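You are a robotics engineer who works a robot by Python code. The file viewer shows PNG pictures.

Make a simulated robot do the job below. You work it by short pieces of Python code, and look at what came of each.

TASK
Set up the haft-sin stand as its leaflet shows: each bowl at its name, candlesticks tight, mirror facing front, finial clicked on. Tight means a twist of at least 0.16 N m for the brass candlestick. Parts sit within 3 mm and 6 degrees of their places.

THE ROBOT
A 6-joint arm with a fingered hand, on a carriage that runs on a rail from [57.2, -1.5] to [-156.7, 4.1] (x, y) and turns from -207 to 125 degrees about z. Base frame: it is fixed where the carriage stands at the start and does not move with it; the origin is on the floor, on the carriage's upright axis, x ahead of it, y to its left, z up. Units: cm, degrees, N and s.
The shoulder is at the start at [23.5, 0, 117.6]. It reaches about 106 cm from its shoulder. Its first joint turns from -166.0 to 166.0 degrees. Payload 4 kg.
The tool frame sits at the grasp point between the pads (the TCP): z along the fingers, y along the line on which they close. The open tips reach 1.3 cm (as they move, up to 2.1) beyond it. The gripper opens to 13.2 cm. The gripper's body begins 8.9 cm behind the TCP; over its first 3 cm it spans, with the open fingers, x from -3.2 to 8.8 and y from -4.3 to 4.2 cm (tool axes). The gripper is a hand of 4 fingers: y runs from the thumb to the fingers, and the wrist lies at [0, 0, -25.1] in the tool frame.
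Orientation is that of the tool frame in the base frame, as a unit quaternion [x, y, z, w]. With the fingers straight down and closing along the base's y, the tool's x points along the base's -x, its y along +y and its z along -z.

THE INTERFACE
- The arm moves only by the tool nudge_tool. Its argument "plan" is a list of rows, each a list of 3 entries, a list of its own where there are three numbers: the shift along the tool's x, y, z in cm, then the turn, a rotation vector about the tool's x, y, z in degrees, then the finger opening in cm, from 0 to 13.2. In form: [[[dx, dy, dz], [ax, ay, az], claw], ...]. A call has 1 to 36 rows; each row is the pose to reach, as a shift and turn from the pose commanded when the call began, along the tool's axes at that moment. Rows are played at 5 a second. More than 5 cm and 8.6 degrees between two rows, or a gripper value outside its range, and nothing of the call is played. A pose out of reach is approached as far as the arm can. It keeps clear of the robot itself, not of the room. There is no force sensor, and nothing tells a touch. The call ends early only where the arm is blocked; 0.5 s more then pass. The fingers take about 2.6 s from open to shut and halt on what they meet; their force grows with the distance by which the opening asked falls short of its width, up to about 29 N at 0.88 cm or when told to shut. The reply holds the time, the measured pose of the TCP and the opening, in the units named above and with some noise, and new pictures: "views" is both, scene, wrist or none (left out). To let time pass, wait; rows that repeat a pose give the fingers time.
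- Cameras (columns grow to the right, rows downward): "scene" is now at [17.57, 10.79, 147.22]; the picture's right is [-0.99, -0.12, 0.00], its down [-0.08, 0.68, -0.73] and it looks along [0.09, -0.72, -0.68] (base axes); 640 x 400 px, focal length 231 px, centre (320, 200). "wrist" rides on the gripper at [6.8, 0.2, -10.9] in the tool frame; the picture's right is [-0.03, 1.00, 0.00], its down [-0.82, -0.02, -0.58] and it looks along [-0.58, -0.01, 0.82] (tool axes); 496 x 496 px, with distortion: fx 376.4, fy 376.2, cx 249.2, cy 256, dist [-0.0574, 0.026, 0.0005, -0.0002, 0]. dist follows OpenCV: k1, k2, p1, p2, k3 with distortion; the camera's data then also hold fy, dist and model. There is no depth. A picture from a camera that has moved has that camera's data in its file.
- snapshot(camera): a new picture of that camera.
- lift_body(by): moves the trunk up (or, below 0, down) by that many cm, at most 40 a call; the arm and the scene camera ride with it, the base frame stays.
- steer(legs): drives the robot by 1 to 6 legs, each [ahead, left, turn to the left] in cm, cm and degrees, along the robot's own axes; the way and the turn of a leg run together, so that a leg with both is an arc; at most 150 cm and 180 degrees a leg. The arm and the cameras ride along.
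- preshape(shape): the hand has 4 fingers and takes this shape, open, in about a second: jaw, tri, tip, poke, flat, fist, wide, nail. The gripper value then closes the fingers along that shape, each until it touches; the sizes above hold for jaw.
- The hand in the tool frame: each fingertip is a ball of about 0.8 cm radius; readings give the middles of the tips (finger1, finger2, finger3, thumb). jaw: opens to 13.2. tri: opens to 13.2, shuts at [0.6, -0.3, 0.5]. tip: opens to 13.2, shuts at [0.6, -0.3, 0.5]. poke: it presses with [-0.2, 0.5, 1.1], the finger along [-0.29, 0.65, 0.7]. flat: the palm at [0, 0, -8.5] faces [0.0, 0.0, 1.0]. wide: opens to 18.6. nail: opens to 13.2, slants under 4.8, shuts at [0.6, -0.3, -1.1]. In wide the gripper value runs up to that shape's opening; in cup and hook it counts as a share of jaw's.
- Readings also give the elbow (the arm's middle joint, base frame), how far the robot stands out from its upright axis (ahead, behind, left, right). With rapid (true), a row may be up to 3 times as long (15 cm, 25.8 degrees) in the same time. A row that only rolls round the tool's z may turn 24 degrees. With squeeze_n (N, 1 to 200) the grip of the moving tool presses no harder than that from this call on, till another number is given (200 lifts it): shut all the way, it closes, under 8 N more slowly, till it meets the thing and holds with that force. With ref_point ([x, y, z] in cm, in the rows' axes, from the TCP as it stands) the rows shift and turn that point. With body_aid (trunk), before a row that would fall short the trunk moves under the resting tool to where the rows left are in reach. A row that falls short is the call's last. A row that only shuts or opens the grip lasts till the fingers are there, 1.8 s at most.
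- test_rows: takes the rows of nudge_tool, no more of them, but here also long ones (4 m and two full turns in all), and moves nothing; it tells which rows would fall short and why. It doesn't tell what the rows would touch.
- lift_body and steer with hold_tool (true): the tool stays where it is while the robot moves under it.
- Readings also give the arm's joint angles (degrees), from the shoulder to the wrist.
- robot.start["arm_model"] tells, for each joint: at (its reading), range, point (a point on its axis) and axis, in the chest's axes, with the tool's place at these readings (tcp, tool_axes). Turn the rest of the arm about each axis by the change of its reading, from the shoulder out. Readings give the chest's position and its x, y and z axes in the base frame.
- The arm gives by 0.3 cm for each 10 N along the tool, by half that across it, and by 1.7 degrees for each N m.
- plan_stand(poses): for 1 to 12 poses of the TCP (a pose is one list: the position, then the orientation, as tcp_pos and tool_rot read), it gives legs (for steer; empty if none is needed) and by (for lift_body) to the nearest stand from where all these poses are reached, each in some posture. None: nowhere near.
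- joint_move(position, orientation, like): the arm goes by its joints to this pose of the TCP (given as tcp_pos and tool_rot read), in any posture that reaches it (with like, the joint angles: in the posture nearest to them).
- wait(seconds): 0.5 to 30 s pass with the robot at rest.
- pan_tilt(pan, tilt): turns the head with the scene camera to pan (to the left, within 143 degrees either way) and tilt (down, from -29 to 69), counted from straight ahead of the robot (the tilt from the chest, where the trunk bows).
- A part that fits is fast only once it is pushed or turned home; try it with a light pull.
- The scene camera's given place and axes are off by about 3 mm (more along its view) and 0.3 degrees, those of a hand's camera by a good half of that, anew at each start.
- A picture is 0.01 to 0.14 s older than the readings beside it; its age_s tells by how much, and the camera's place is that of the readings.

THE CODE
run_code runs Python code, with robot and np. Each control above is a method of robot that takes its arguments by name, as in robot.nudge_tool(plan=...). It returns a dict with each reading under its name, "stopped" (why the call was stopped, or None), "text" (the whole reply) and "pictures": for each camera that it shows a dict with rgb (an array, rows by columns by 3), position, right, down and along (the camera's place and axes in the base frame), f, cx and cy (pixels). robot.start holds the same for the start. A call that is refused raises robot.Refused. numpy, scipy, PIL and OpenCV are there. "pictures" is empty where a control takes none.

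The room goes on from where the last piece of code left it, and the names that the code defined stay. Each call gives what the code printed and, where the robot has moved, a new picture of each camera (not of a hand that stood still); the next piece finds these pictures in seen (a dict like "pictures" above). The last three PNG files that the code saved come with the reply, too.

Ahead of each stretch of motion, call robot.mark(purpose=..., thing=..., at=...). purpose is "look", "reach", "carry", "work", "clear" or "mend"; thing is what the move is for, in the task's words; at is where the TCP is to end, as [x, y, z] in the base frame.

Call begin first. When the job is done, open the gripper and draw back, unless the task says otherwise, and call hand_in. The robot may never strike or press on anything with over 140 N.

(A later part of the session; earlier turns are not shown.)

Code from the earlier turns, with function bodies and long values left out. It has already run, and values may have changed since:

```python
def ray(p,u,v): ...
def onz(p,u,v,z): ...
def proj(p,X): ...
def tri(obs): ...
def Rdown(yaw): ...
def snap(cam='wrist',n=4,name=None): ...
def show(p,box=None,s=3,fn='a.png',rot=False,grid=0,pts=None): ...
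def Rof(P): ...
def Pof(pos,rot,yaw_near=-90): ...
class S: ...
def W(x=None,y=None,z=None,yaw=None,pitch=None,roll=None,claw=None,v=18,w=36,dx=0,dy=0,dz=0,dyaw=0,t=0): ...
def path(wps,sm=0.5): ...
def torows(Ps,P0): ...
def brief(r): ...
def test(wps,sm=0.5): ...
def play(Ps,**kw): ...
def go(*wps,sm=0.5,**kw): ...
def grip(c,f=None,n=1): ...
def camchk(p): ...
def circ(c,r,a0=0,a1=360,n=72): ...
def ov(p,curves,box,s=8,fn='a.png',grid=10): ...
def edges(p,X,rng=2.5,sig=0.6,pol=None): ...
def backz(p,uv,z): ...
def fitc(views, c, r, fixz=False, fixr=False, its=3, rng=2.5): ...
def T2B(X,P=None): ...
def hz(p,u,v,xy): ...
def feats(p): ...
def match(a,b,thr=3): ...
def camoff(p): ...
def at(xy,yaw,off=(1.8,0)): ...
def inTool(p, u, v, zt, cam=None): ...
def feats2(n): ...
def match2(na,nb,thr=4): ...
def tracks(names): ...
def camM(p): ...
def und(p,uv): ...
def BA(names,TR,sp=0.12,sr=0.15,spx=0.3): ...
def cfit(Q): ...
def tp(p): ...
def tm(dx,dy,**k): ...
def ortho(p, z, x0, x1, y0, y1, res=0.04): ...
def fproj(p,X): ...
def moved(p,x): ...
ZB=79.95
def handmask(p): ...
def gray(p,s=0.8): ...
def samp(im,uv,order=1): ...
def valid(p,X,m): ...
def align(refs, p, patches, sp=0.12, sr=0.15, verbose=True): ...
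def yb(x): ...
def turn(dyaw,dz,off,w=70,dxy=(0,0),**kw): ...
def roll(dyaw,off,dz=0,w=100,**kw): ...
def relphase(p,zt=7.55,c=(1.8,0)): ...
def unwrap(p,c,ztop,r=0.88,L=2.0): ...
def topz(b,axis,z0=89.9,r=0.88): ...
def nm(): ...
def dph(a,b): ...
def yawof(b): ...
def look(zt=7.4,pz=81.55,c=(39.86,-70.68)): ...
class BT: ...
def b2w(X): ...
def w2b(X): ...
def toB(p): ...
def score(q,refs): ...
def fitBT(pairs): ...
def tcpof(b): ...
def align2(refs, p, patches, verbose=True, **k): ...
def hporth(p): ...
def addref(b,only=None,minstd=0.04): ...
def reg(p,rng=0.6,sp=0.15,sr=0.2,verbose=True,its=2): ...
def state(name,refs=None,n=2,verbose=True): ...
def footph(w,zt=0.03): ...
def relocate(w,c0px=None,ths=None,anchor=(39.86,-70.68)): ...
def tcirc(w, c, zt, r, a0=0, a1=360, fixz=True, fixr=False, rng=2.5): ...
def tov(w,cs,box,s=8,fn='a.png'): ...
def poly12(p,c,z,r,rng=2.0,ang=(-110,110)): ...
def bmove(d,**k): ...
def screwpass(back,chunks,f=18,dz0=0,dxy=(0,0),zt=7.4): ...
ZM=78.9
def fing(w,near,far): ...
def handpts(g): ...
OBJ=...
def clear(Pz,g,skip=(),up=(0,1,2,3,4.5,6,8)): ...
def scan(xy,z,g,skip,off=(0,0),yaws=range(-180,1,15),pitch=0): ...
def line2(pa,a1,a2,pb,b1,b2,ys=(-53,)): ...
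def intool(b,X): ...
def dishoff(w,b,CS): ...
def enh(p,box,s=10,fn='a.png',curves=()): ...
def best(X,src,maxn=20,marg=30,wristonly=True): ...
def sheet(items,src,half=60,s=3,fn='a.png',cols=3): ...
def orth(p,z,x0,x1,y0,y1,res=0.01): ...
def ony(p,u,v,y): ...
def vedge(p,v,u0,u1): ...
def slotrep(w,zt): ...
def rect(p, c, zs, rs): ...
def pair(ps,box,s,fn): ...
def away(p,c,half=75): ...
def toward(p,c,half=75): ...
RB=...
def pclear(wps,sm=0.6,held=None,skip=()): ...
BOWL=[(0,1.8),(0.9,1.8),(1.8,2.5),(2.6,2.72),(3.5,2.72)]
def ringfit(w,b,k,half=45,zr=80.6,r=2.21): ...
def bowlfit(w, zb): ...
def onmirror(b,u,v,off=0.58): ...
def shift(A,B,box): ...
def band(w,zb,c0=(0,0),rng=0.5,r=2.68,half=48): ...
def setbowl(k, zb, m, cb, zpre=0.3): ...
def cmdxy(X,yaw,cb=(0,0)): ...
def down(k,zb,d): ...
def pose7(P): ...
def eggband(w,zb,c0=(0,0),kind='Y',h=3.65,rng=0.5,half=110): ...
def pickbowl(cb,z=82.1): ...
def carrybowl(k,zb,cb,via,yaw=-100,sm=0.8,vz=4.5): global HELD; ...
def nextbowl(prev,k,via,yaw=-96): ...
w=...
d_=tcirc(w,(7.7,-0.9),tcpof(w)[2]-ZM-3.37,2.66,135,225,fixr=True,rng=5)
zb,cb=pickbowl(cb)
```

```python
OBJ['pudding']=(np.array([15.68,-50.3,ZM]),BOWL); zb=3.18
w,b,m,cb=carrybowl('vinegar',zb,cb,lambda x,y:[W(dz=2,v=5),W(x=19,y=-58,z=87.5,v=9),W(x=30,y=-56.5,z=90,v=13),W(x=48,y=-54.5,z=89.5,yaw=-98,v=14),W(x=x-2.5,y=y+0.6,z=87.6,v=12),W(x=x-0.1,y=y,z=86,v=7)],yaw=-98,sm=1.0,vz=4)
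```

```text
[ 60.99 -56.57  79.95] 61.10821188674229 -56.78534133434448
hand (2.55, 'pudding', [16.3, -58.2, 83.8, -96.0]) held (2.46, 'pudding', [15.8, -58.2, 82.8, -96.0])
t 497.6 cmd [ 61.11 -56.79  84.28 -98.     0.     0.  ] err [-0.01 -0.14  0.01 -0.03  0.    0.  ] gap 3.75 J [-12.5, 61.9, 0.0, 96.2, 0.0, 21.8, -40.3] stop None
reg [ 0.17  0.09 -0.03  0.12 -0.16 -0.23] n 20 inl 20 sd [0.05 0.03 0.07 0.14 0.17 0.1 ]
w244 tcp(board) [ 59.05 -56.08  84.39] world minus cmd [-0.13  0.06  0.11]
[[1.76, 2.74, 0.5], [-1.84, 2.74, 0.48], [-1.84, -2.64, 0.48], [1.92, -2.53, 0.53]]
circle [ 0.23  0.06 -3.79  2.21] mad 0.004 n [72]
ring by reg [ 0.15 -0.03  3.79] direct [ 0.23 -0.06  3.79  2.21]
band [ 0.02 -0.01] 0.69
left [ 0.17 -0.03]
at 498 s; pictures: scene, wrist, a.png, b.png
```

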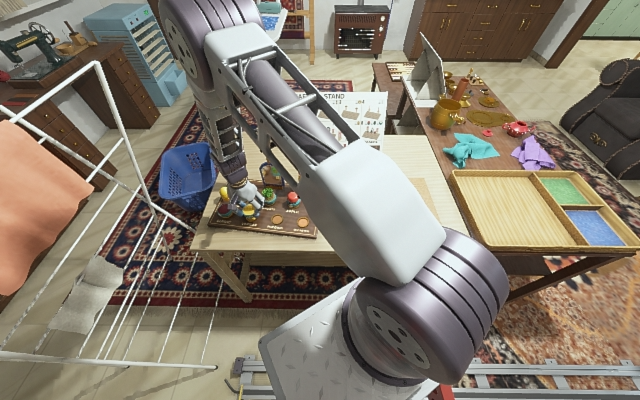

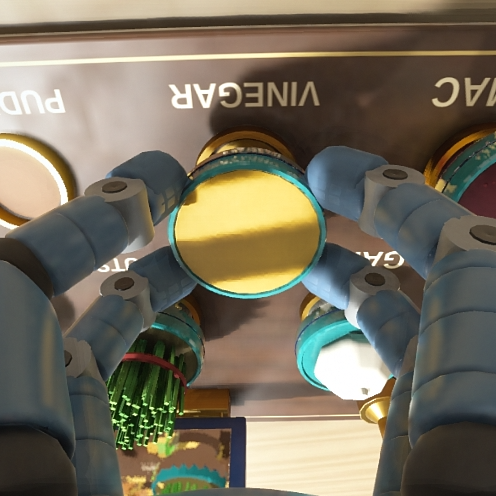

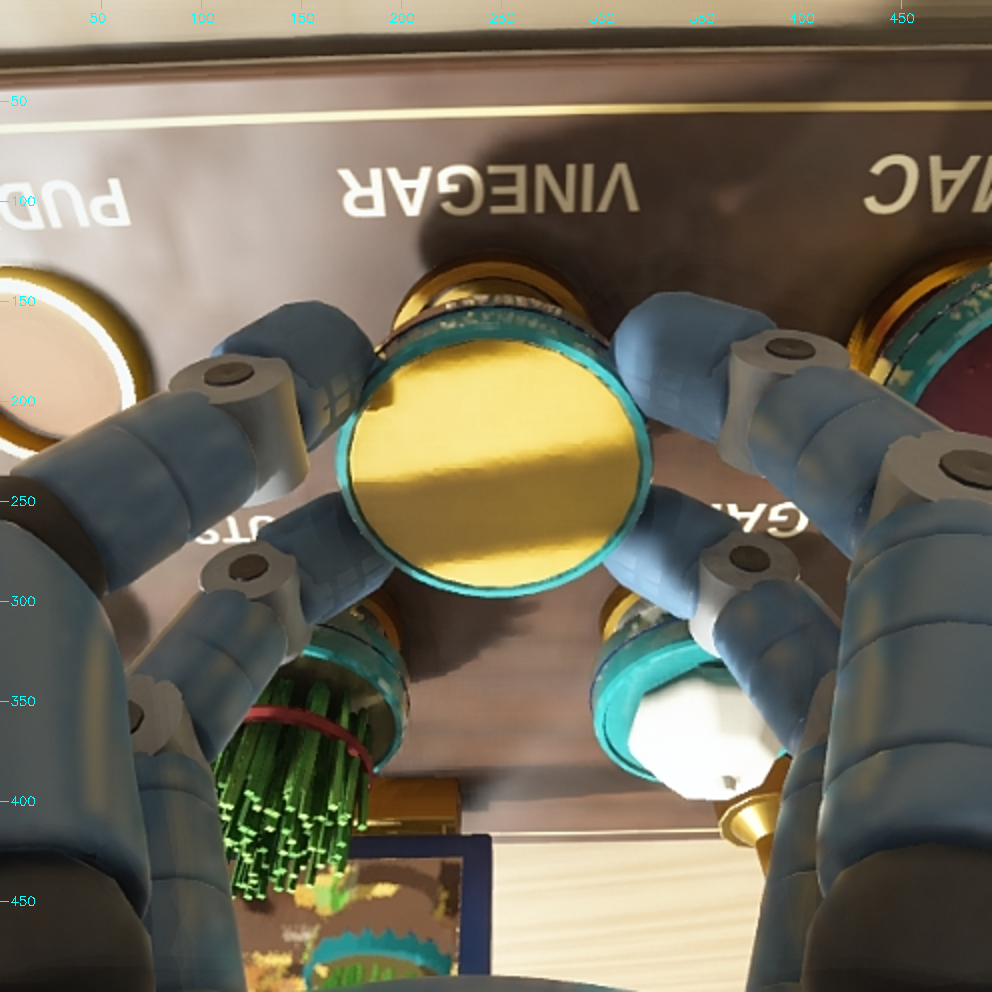

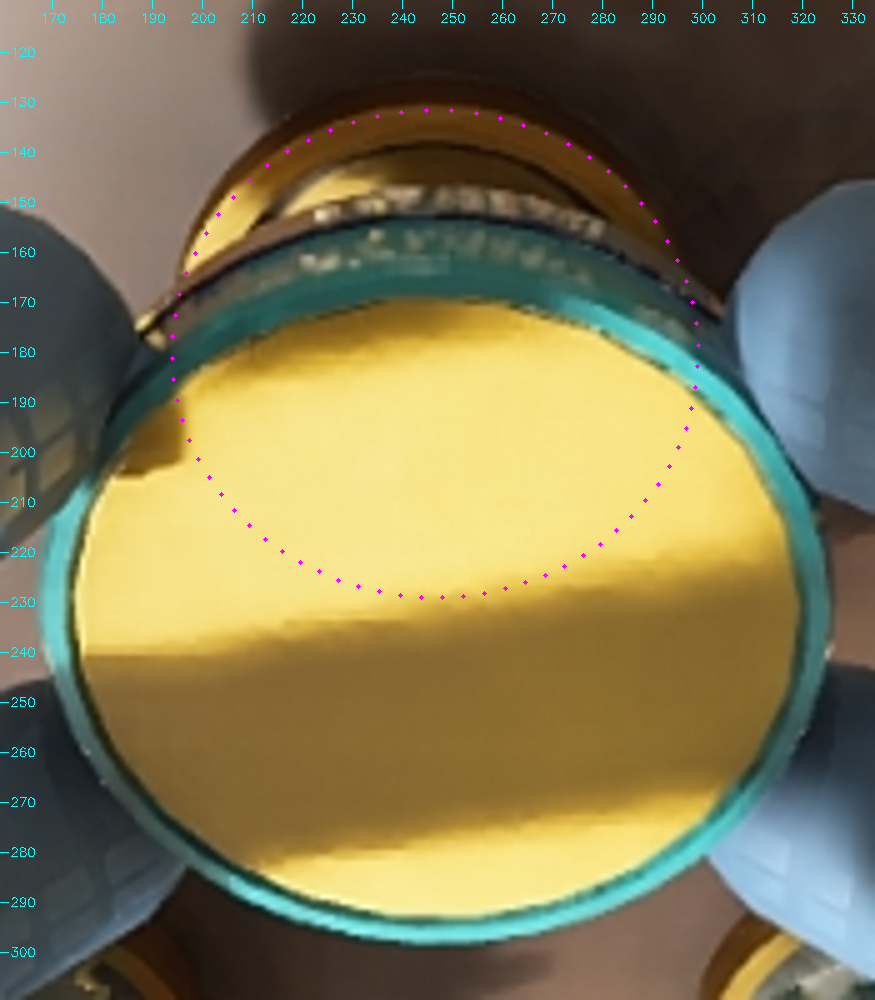

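```python
w,b=down('vinegar',zb,(0.1,-0.02)); show(w,(160,110,335,310),5,'b.png',grid=10)
```

```text
t 499.0 cmd [ 61.1  -56.68  83.03 -98.     0.     0.  ] err [ 0.02 -0.03  0.04 -0.03  0.    0.  ] gap 3.75 J [-12.7, 63.4, 0.0, 95.6, 0.0, 21.0, -40.1] stop None
reg [ 0.17  0.09  0.01  0.08  0.03 -0.17] n 20 inl 20 sd [0.05 0.02 0.07 0.14 0.17 0.11]
w245 tcp(board) [ 59.13 -55.88  83.14] world minus cmd [-0.02  0.15  0.11]
circle [ 0.02  0.04 -2.54  2.21] mad 0.006 n [69]
ring by reg [-0.05 -0.09  2.54] direct [ 0.02 -0.04  2.54  2.21]
band [ 0.01 -0.01] 0.6
foot z 79.96245929768583 [[1.76, 2.74, 0.5], [-1.84, 2.74, 0.48], [-1.84, -2.64, 0.48], [1.92, -2.53, 0.53]]
at 499 s; pictures: scene, wrist, b.png
```

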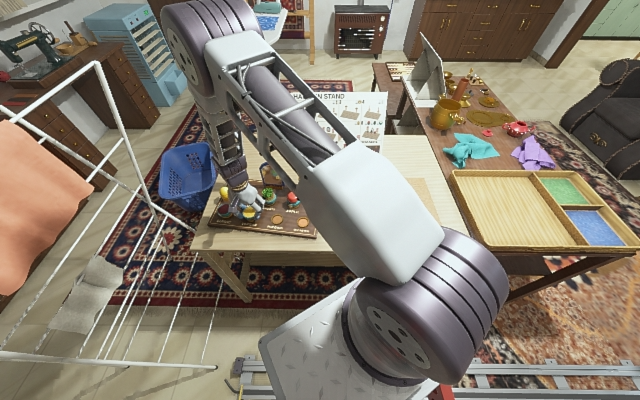

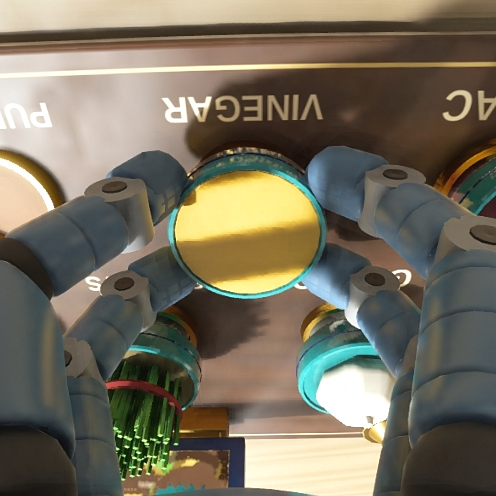

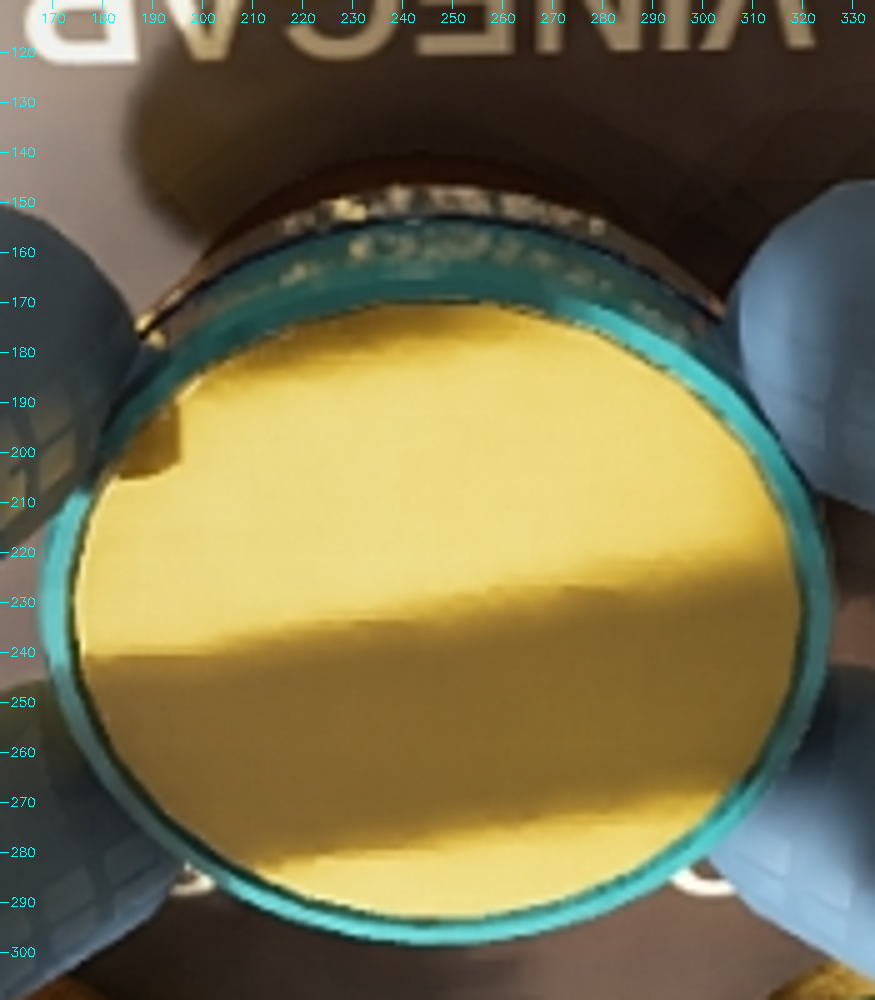

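```python
w,cb=nextbowl('vinegar','pudding',lambda x,y:[W(x=56,y=-54.5,z=88,v=15),W(x=36,y=-52.5,z=88.5,v=21),W(x=x+3,y=y-0.3,z=87.5,yaw=-97,v=20)],yaw=-97)
```

```text
t 501.3 cmd [ 61.1  -56.68  83.08 -98.     0.     0.  ] err [-0.08  0.11 -0.09 -0.03  0.    0.  ] gap 5.87 J [-12.8, 63.4, 0.0, 95.7, 0.0, 20.9, -40.1] stop None
hand (1.9, 'sumac', [61.1, -56.7, 83.1, -98.0]) held (9, None, None)
hand (0.33, 'vinegar', [61.1, -56.7, 83.1, -98.0]) held (9, None, None)
t 505.4 cmd [ 15.8  -50.44  84.9  -97.     0.     0.  ] err [ 0.06 -0.18  0.08  0.11  0.25  0.07] gap 5.88 J [40.5, 54.3, 0.0, 131.4, -0.2, -5.8, -94.3] stop None
[ 15.65 -50.5   84.89]
band [0.17 0.06] 0.43
at 505 s; pictures: scene, wrist, a.png, b.png
```

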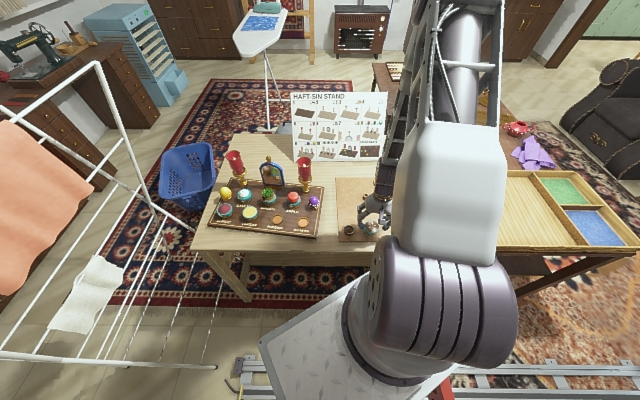

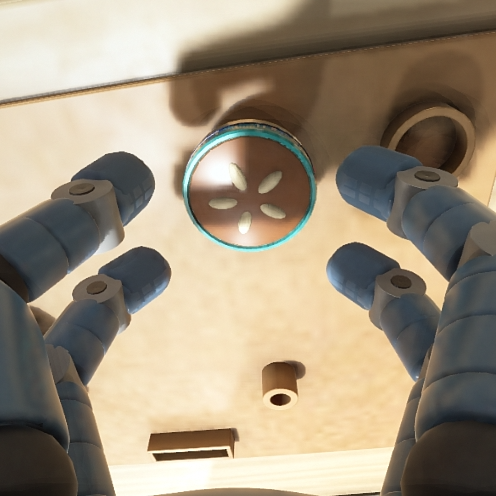

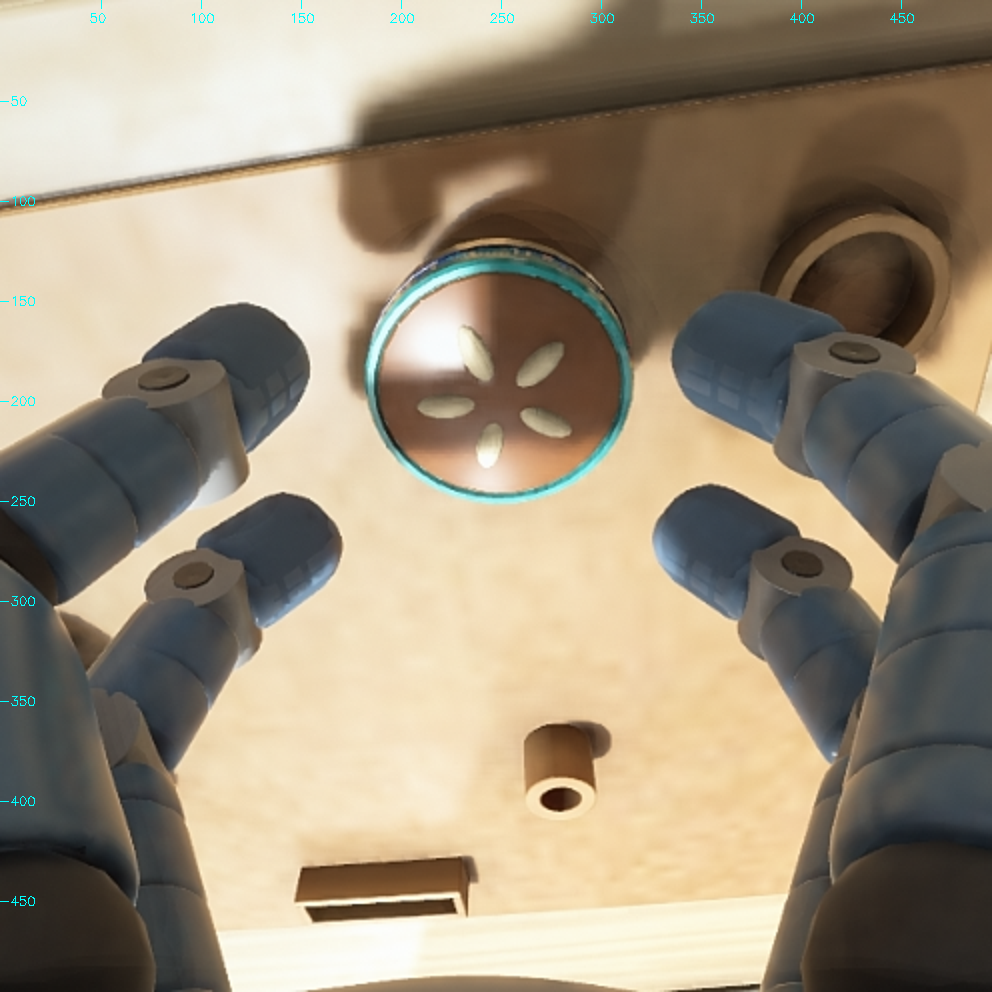

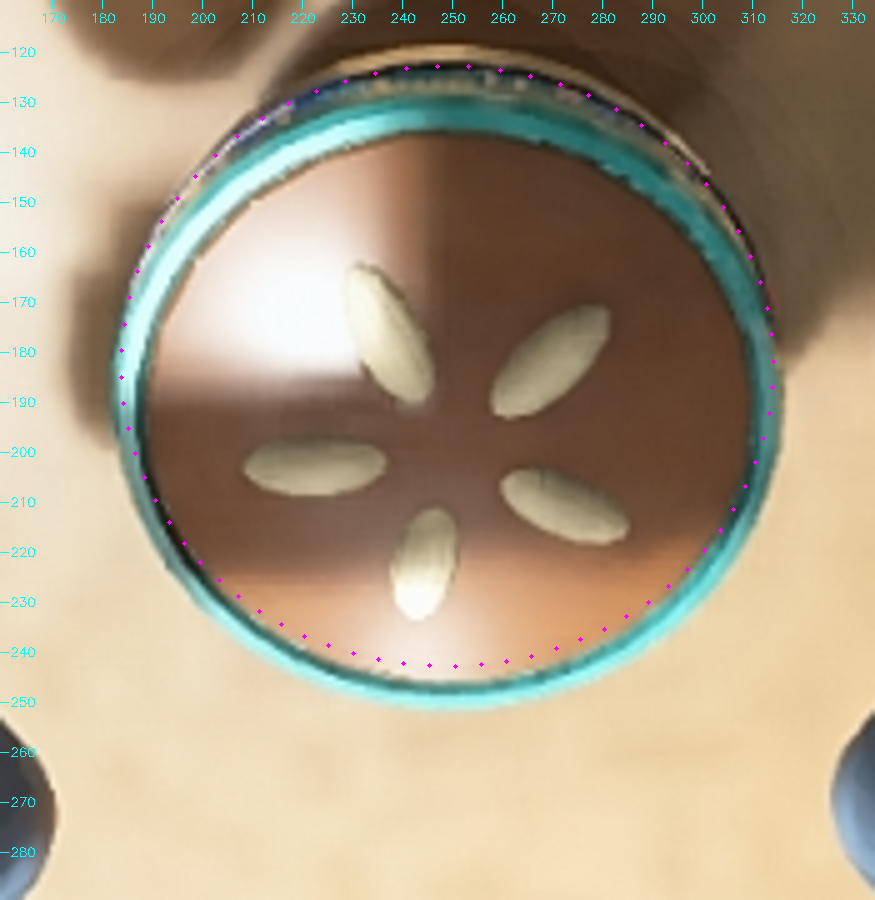

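```python
zb,cb=pickbowl(cb*[0.5,1])
T=np.array(S.last['fingertips']); assert (abs(T[:,1])>2.3).all() and (abs(T[:,1])<3.1).all()
zb=(zb+S.last['tcp_pos'][2]-ZM)/2; print(zb)
w,b,m,cb=carrybowl('pudding',zb,cb,lambda x,y:[W(dz=2,v=6),W(x=19,y=-50.5,z=86.5,v=11),W(x=38,y=-52.5,z=87.5,yaw=-98,v=16),W(x=x-2.5,y=y+0.8,z=87,v=14),W(x=x-0.1,y=y,z=85.8,v=8)],yaw=-98)
```

```text
t 507.1 cmd [ 15.89 -50.37  82.1  -97.     0.     0.  ] err [-0.06 -0.08  0.    0.03  0.25  0.07] gap 5.61 J [40.5, 58.7, 0.0, 129.6, 0.0, -8.4, -94.4] stop None
band [-0.02  0.04] 0.52
t 509.0 cmd [ 15.89 -50.37  82.1  -97.     0.     0.  ] err [-0.05 -0.08 -0.03  0.03  0.25  0.07] gap 3.87 J [40.5, 58.8, 0.0, 129.6, 0.0, -8.4, -94.4] stop None
tips [[1.82, 2.7, 0.52], [-1.74, 2.69, 0.51], [-1.81, -2.73, 0.47], [1.77, -2.71, 0.52]]
3.314566166750893
band [-0.03 -0.05] 0.52
3.2422830833754404
[ 51.08 -55.13  79.95] 51.25258447766884 -55.27764826585677
hand (2.69, 'eggYh', [15.9, -50.4, 82.1, -97.0]) held (2.51, 'eggYh', [19.8, -50.6, 85.8, -97.1])
t 513.5 cmd [ 51.25 -55.28  84.34 -98.     0.     0.  ] err [-0.2  -0.04  0.04  0.13  0.    0.  ] gap 3.83 J [-5.2, 58.1, 0.0, 110.2, 0.0, 11.7, -47.8] stop None
reg [ 0.09  0.12  0.06 -0.05  0.04 -0.22] n 20 inl 20 sd [0.05 0.03 0.05 0.12 0.15 0.09]
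w249 tcp(board) [ 49.03 -55.41  84.46] world minus cmd [-0.17  0.23  0.12]
[[1.82, 2.7, 0.52], [-1.74, 2.69, 0.51], [-1.81, -2.73, 0.47], [1.88, -2.69, 0.51]]
circle [ 0.03  0.03 -3.87  2.21] mad 0.008 n [72]
ring by reg [-0.08  0.01  3.86] direct [ 0.03 -0.03  3.86  2.21]
band [-0.01 -0.03] 0.76
left [-0.02  0.02]
at 514 s; pictures: scene, wrist, a.png, b.png
```

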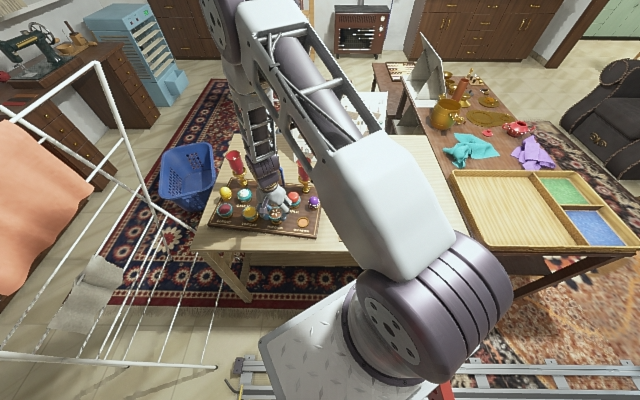

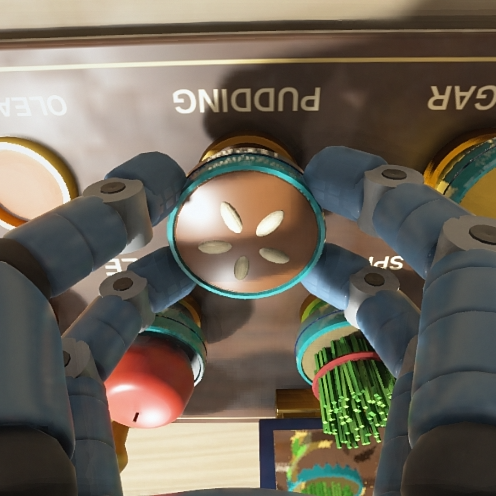

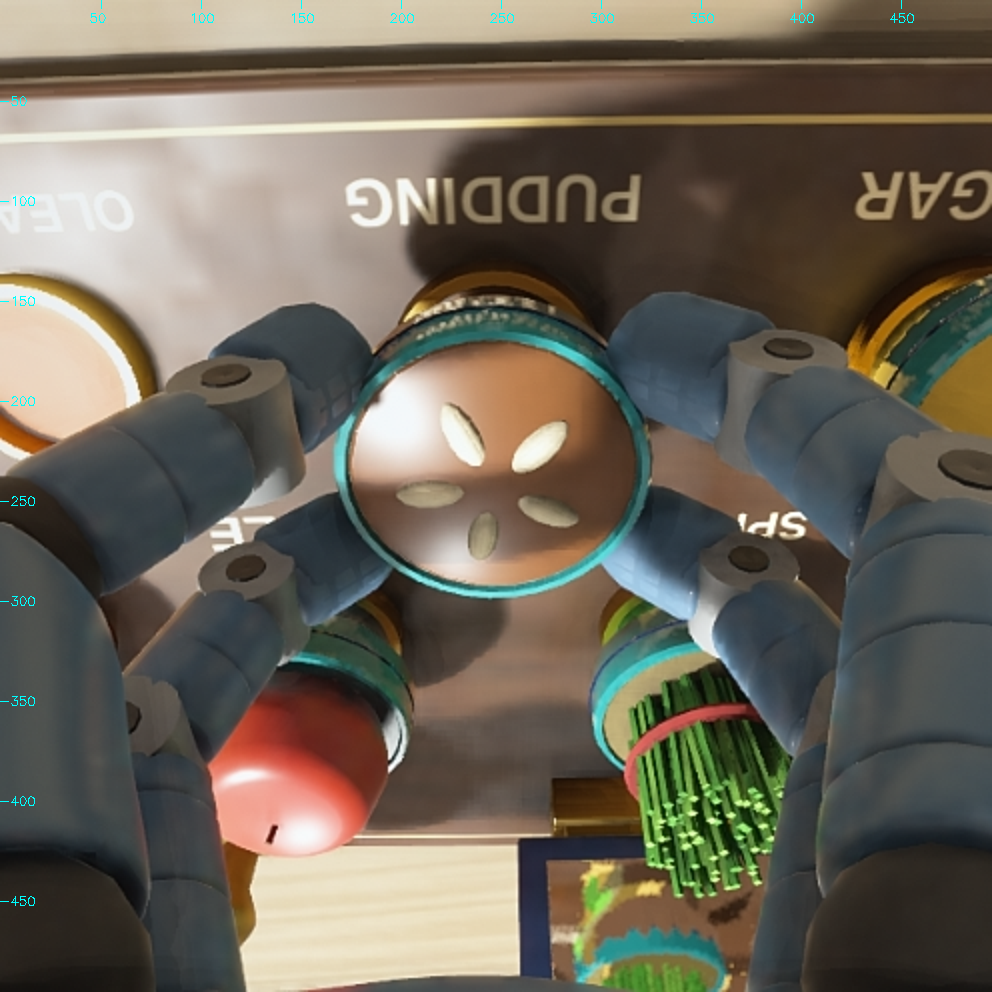

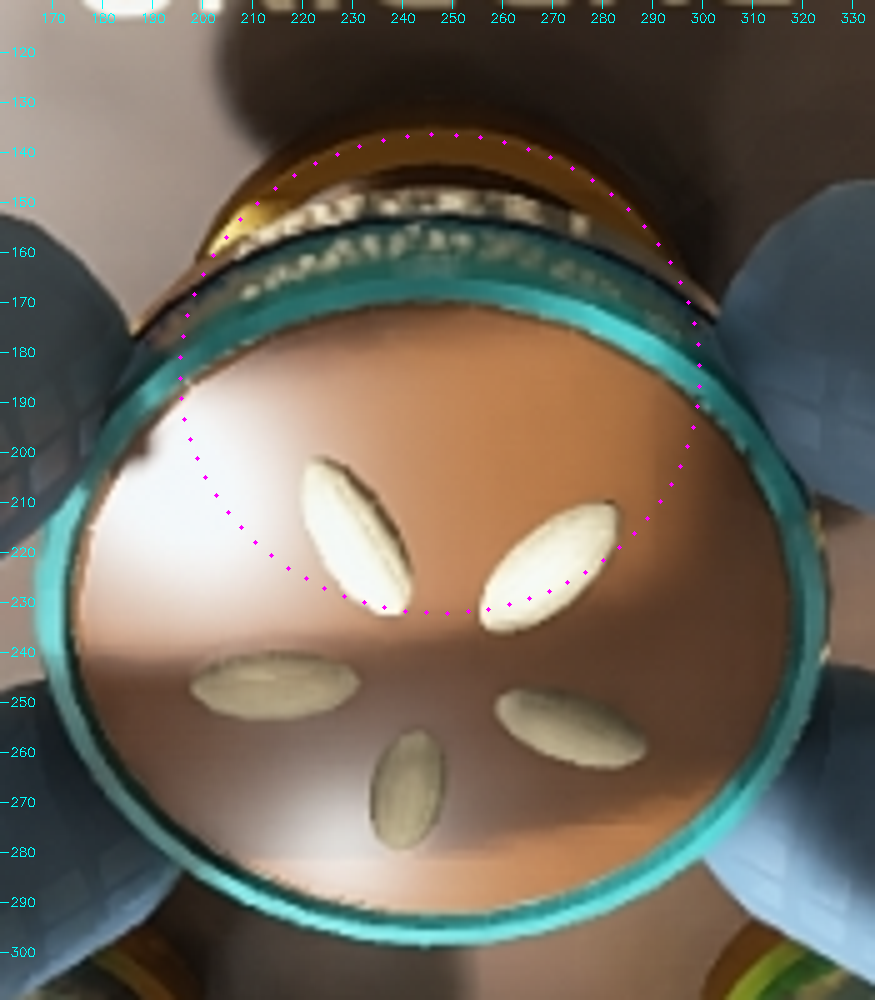

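```python
w,b=down('pudding',zb-0.03,(0.02,0.0)); show(w,(160,110,335,310),5,'b.png',grid=10)
```

```text
t 514.8 cmd [ 51.26 -55.26  83.06 -98.     0.     0.  ] err [-0.22 -0.09  0.04  0.13  0.    0.  ] gap 3.83 J [-5.2, 59.7, 0.0, 109.4, 0.1, 10.9, -47.9] stop None
reg [ 0.05  0.22 -0.01  0.08 -0.04 -0.1 ] n 12 inl 12 sd [0.05 0.03 0.07 0.14 0.19 0.17]
w250 tcp(board) [ 49.03 -55.44  83.23] world minus cmd [-0.18  0.18  0.17]
circle [-0.01  0.07 -2.63  2.21] mad 0.007 n [49]
ring by reg [-0.05  0.01  2.63] direct [-0.01 -0.07  2.63  2.21]
band [ 0.   -0.04] 0.59
foot z 80.01696747084031 [[1.82, 2.7, 0.52], [-1.74, 2.69, 0.51], [-1.81, -2.73, 0.47], [1.88, -2.69, 0.51]]
at 515 s; pictures: scene, wrist, b.png
```

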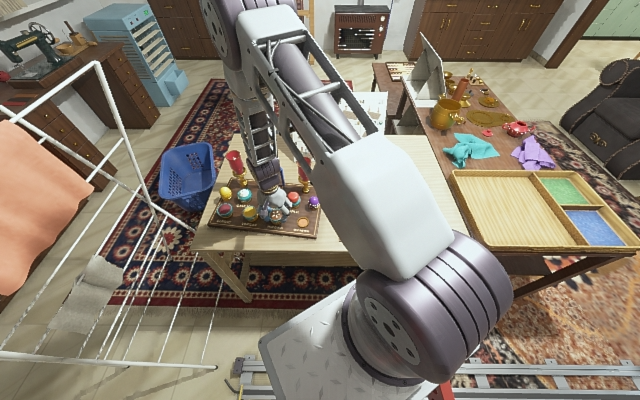

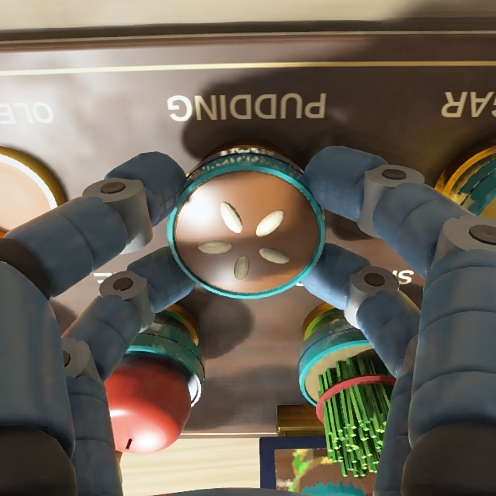

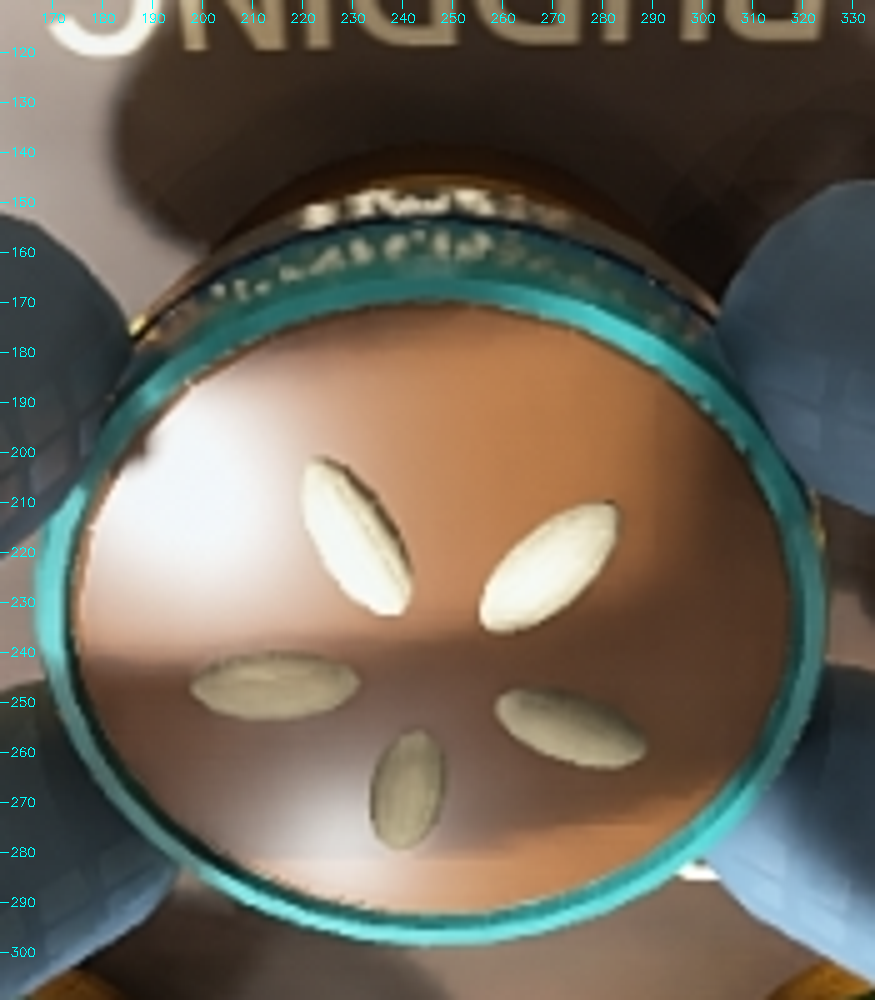

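```python
OBJ['oleaster']=(np.array([-1.35,-59.65,ZM]),BOWL+[(4.4,2.0)])
w,cb=nextbowl('pudding','oleaster',lambda x,y:[W(x=46,y=-53.8,z=88.3,v=15),W(x=30,y=-54,z=89,v=21),W(x=x+3,y=y+0.6,z=87.7,yaw=-95,v=21)],yaw=-95)
```

```text
t 517.0 cmd [ 51.26 -55.26  83.11 -98.     0.     0.  ] err [-0.07  0.02 -0.08  0.13  0.    0.  ] gap 5.83 J [-5.3, 59.8, 0.0, 109.3, 0.1, 10.9, -47.8] stop None
hand (1.87, 'vinegar', [51.3, -55.3, 83.1, -98.0]) held (9, None, None)
hand (0.28, 'pudding', [51.3, -55.3, 83.1, -98.0]) held (9, None, None)
t 521.5 cmd [ -1.23 -59.79  84.9  -95.     0.     0.  ] err [-0.14 -0.18  0.1   0.13 -0.15  0.33] gap 5.84 J [57.2, 58.2, 0.0, 106.8, -1.0, 15.1, -112.3] stop None
[ -1.39 -59.73  85.04]
band [-0.01  0.19] 0.54
at 521 s; pictures: scene, wrist, a.png, b.png
```

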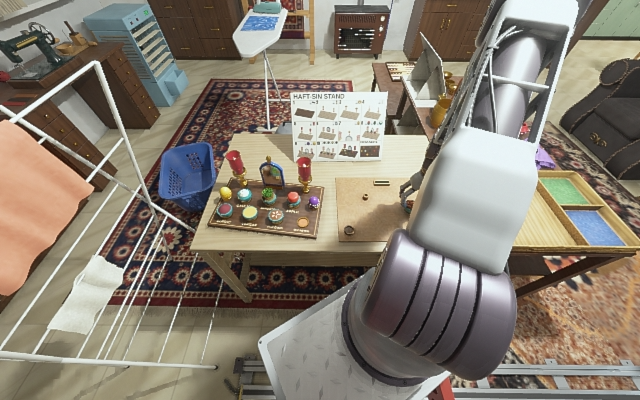

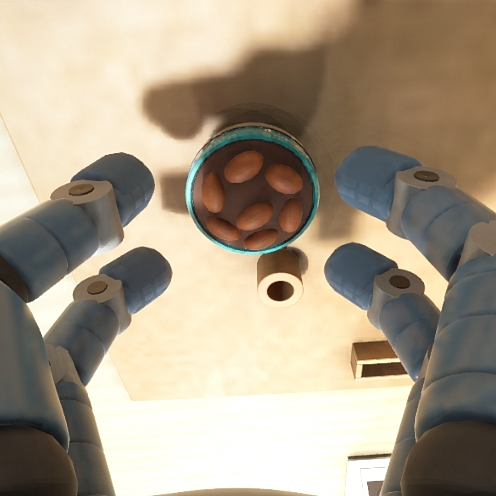

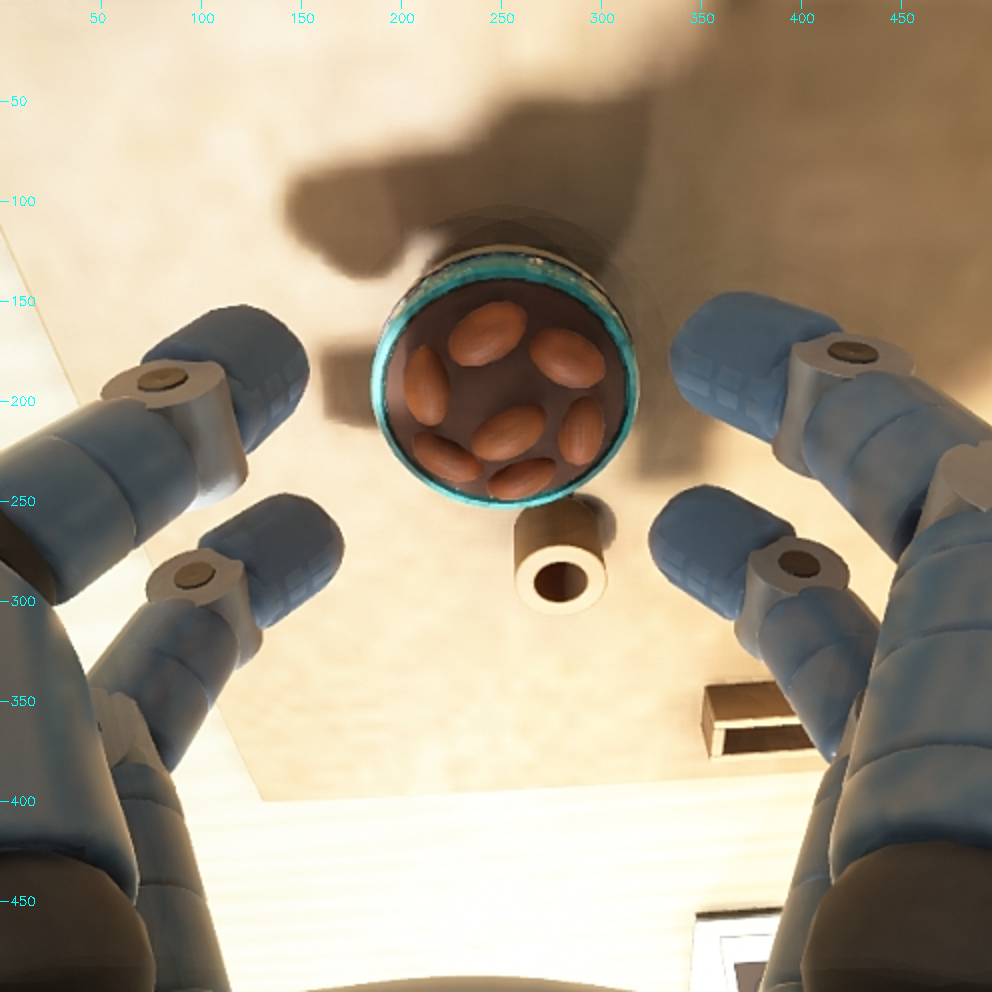

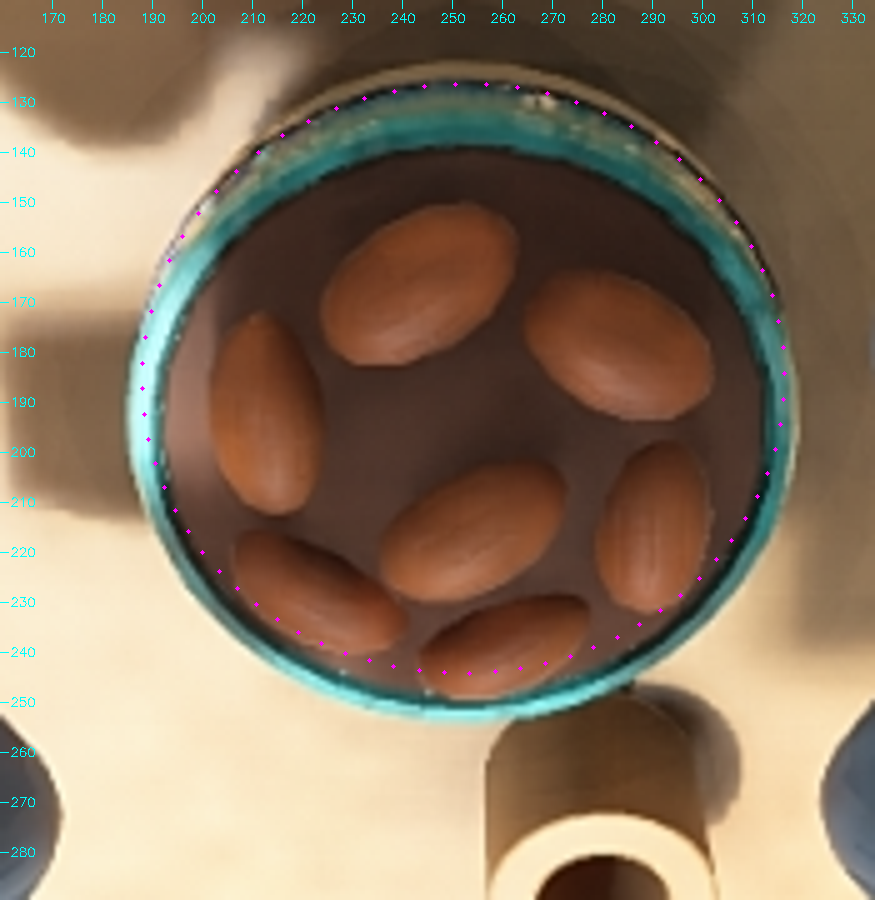

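```python
zb,cb=pickbowl(cb)
print(zb,cb)
print(S.last['tcp_pos'], S.last.get('text'))
```

```text
t 522.9 cmd [ -1.02 -59.82  82.1  -95.     0.     0.  ] err [ 0.13 -0.12  0.07  0.13 -0.15  0.33] gap 5.69 J [56.8, 61.8, 0.0, 105.2, -1.2, 13.1, -111.6] stop None
band [ 0.05 -0.24] 0.67
t 524.5 cmd [ -1.02 -59.82  82.1  -95.     0.     0.  ] err [ 0.16 -0.11  0.02  0.13 -0.15  0.33] gap 3.86 J [56.8, 61.8, 0.0, 105.2, -1.2, 13.0, -111.6] stop None
tips [[1.79, 2.63, 0.47], [-1.89, 2.74, 0.47], [-1.75, -2.66, 0.52], [1.92, -2.59, 0.55]]
3.194995597195941
band [ 0.   -0.04] 0.62
3.194995597195941 [ 0.   -0.04]
[-0.86, -59.93, 82.12] clock: 524.5
tcp_pos: [-0.86, -59.93, 82.12]
tool_rot: [0.736, 0.676, -0.001, -0.003]
finger_gap: 3.86
shape: tri
fingertips: [[1.79, 2.63, 0.47], [-1.89, 2.74, 0.47], [-1.75, -2.66, 0.52], [1.92, -2.59, 0.55]]
joint angles: [56.8, 61.8, 0.0, 105.2, -1.2, 13.0, -111.6]
elbow: [5.02, -49.2, 143.04]
joints allow a turn about the tool's z of: [280.0, -60.0]
trunk travel left (down, up): [-58.1, 4.7]
robot x, y, heading: [15.34, -0.66, -60.8]
stands out: [50.1, 110.6, 62.5, 174.5]
chest position: [23.1, -14.28, 126.56]
chest axes: [[0.4869, -0.8734, 0.0], [0.8734, 0.4869, 0.0], [0.0, 0.0, 1.0]]
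head pan, tilt: [-30.0, 52.1]
at 525 s; pictures: scene, wrist, b.png
```

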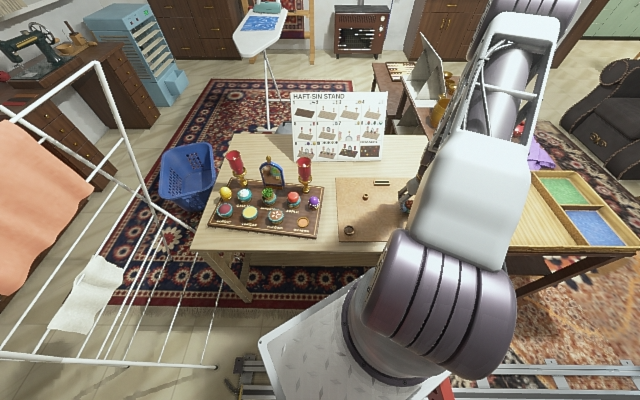

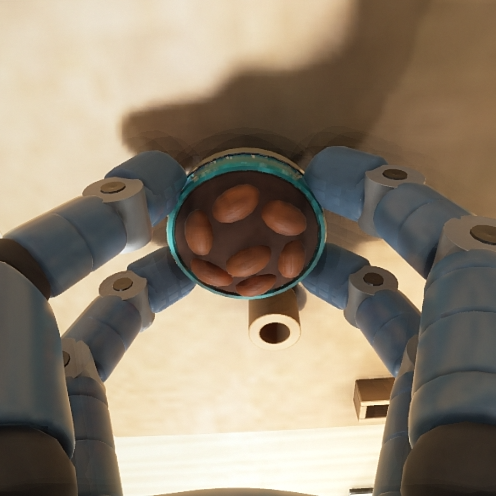

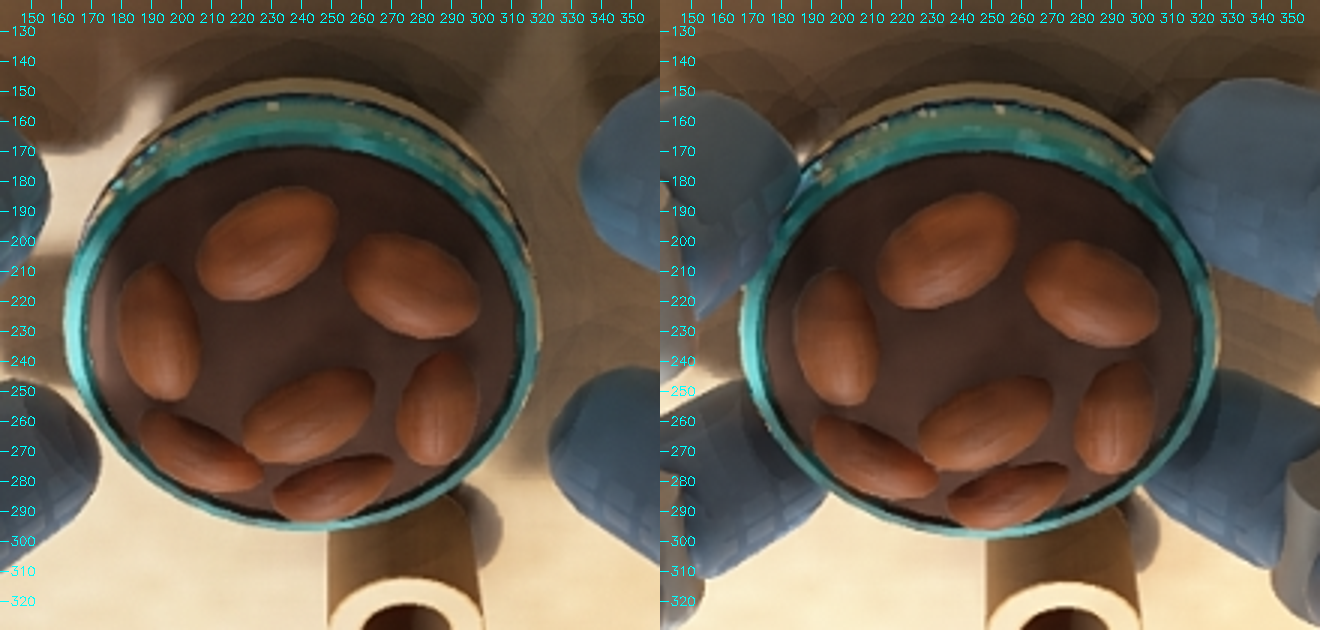

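```python
zb=(zb+S.last['tcp_pos'][2]-ZM)/2
print(zb)
w,b,m,cb=carrybowl('oleaster',zb,cb,lambda x,y:[W(dz=2,v=6),W(x=2,y=-59,z=86.5,v=11),W(x=28,y=-53.5,z=88,yaw=-98,v=17),W(x=x-2.5,y=y+0.8,z=87.3,v=14),W(x=x-0.1,y=y,z=85.8,v=8)],yaw=-98)
print(w,b,m,cb)
```

```text
3.20749779859797
[ 41.2  -53.7   79.95] 41.35241868474112 -53.87398494939366
hand (2.23, 'cand2h', [-1.0, -59.8, 82.1, -95.0]) held (2.19, 'cand2h', [-1.0, -59.8, 82.1, -95.0])
t 529.4 cmd [ 41.35 -53.87  84.31 -98.     0.     0.  ] err [ 0.04 -0.03  0.15 -0.19 -0.24  0.1 ] gap 3.86 J [4.5, 56.1, 0.0, 120.5, 2.1, 3.5, -59.3] stop None
reg [ 0.01  0.18  0.11  0.07 -0.04  0.05] n 9 inl 9 sd [0.06 0.05 0.08 0.19 0.18 0.16]
w254 tcp(board) [ 39.1  -55.04  84.47] world minus cmd [-0.11  0.2   0.16]
[[1.79, 2.63, 0.47], [-1.89, 2.74, 0.47], [-1.75, -2.63, 0.46], [1.92, -2.59, 0.55]]
circle [ 0.09  0.12 -3.87  2.21] mad 0.004 n [72]
ring by reg [-0.04 -0.04  3.87] direct [ 0.09 -0.12  3.87  2.21]
band [-0.02 -0.03] 0.69
left [ 0.04 -0.05]
{'position': array([ 42.4 , -47.17,  95.26]), 'right': array([ 0.99, -0.17,  0.  ]), 'down': array([-0.14, -0.81,  0.57]), 'along': array([-0.1 , -0.57, -0.82]), 'f': 376.4, 'cx': 249.2, 'cy': 256.0, 'fy': 376.2, 'dist': array([-0.06,  0.03,  0.  , -0.  ,  0.  ]), 'model': 'radial', 'age_s': 0.101, 'rgb': array([[[234, 233, 221],
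        [234, 233, 221],
        [235, 233, 222],
        ...,
        [113,  95,  69],
        [114,  95,  70],
        [114,  96,  70]],

       [[234, 232, 221],
        [234, 233, 221],
        [234, 232, 220],
        ...,
        [116,  98,  72],
        [117,  98,  72],
        [116,  98,  72]],

       [[234, 231, 220],
        [234, 232, 220],
        [234, 232, 220],
        ...,
        [113,  94,  69],
        [114,  95,  69],
        [113,  95,  70]],

       ...,

       [[ 22,  19,  17],
        [ 22,  19,  17],
        [ 22,  19,  16],
        ...,
        [ 27,  25,  22],
        [ 28,  26,  23],
        [ 25,  22,  19]],

       [[ 20,  18,  16],
        [ 20,  18,  16],
        [ 20,  18,  16],
        ...,
        [ 25,  22,  20],
        [ 25,  22,  20],
        [ 26,  23,  21]],

       [[ 20,  17,  15],
        [ 20,  18,  16],
        [ 20,  18,  16],
        ...,
        [ 24,  22,  20],
        [ 24,  21,  19],
        [ 23,  22,  19]]], shape=(496, 496, 3), dtype=uint8)} {'position': array([ 39.61, -48.27,  95.37]), 'right': array([ 1.  , -0.07,  0.  ]), 'down': array([-0.06, -0.82,  0.57]), 'along': array([-0.04, -0.57, -0.82]), 'f': 376.4, 'cx': 249.2, 'cy': 256.0, 'fy': 376.2, 'dist': array([-0.06,  0.03,  0.  , -0.  ,  0.  ]), 'model': 'radial', 'age_s': 0.101, 'rgb': array([[[234, 233, 221],
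        [234, 233, 221],
        [235, 233, 222],
        ...,
        [113,  95,  69],
        [114,  95,  70],
        [114,  96,  70]],

       [[234, 232, 221],
        [234, 233, 221],
        [234, 232, 220],
        ...,
        [116,  98,  72],
        [117,  98,  72],
        [116,  98,  72]],

       [[234, 231, 220],
        [234, 232, 220],
        [234, 232, 220],
        ...,
        [113,  94,  69],
        [114,  95,  69],
        [113,  95,  70]],

       ...,

       [[ 22,  19,  17],
        [ 22,  19,  17],
        [ 22,  19,  16],
        ...,
        [ 27,  25,  22],
        [ 28,  26,  23],
        [ 25,  22,  19]],

       [[ 20,  18,  16],
        [ 20,  18,  16],
        [ 20,  18,  16],
        ...,
        [ 25,  22,  20],
        [ 25,  22,  20],
        [ 26,  23,  21]],

       [[ 20,  17,  15],
        [ 20,  18,  16],
        [ 20,  18,  16],
        ...,
        [ 24,  22,  20],
        [ 24,  21,  19],
        [ 23,  22,  19]]], shape=(496, 496, 3), dtype=uint8)} [ 0.02 -0.08] [-0.02 -0.03]
at 529 s; pictures: scene, wrist, a.png, b.png
```

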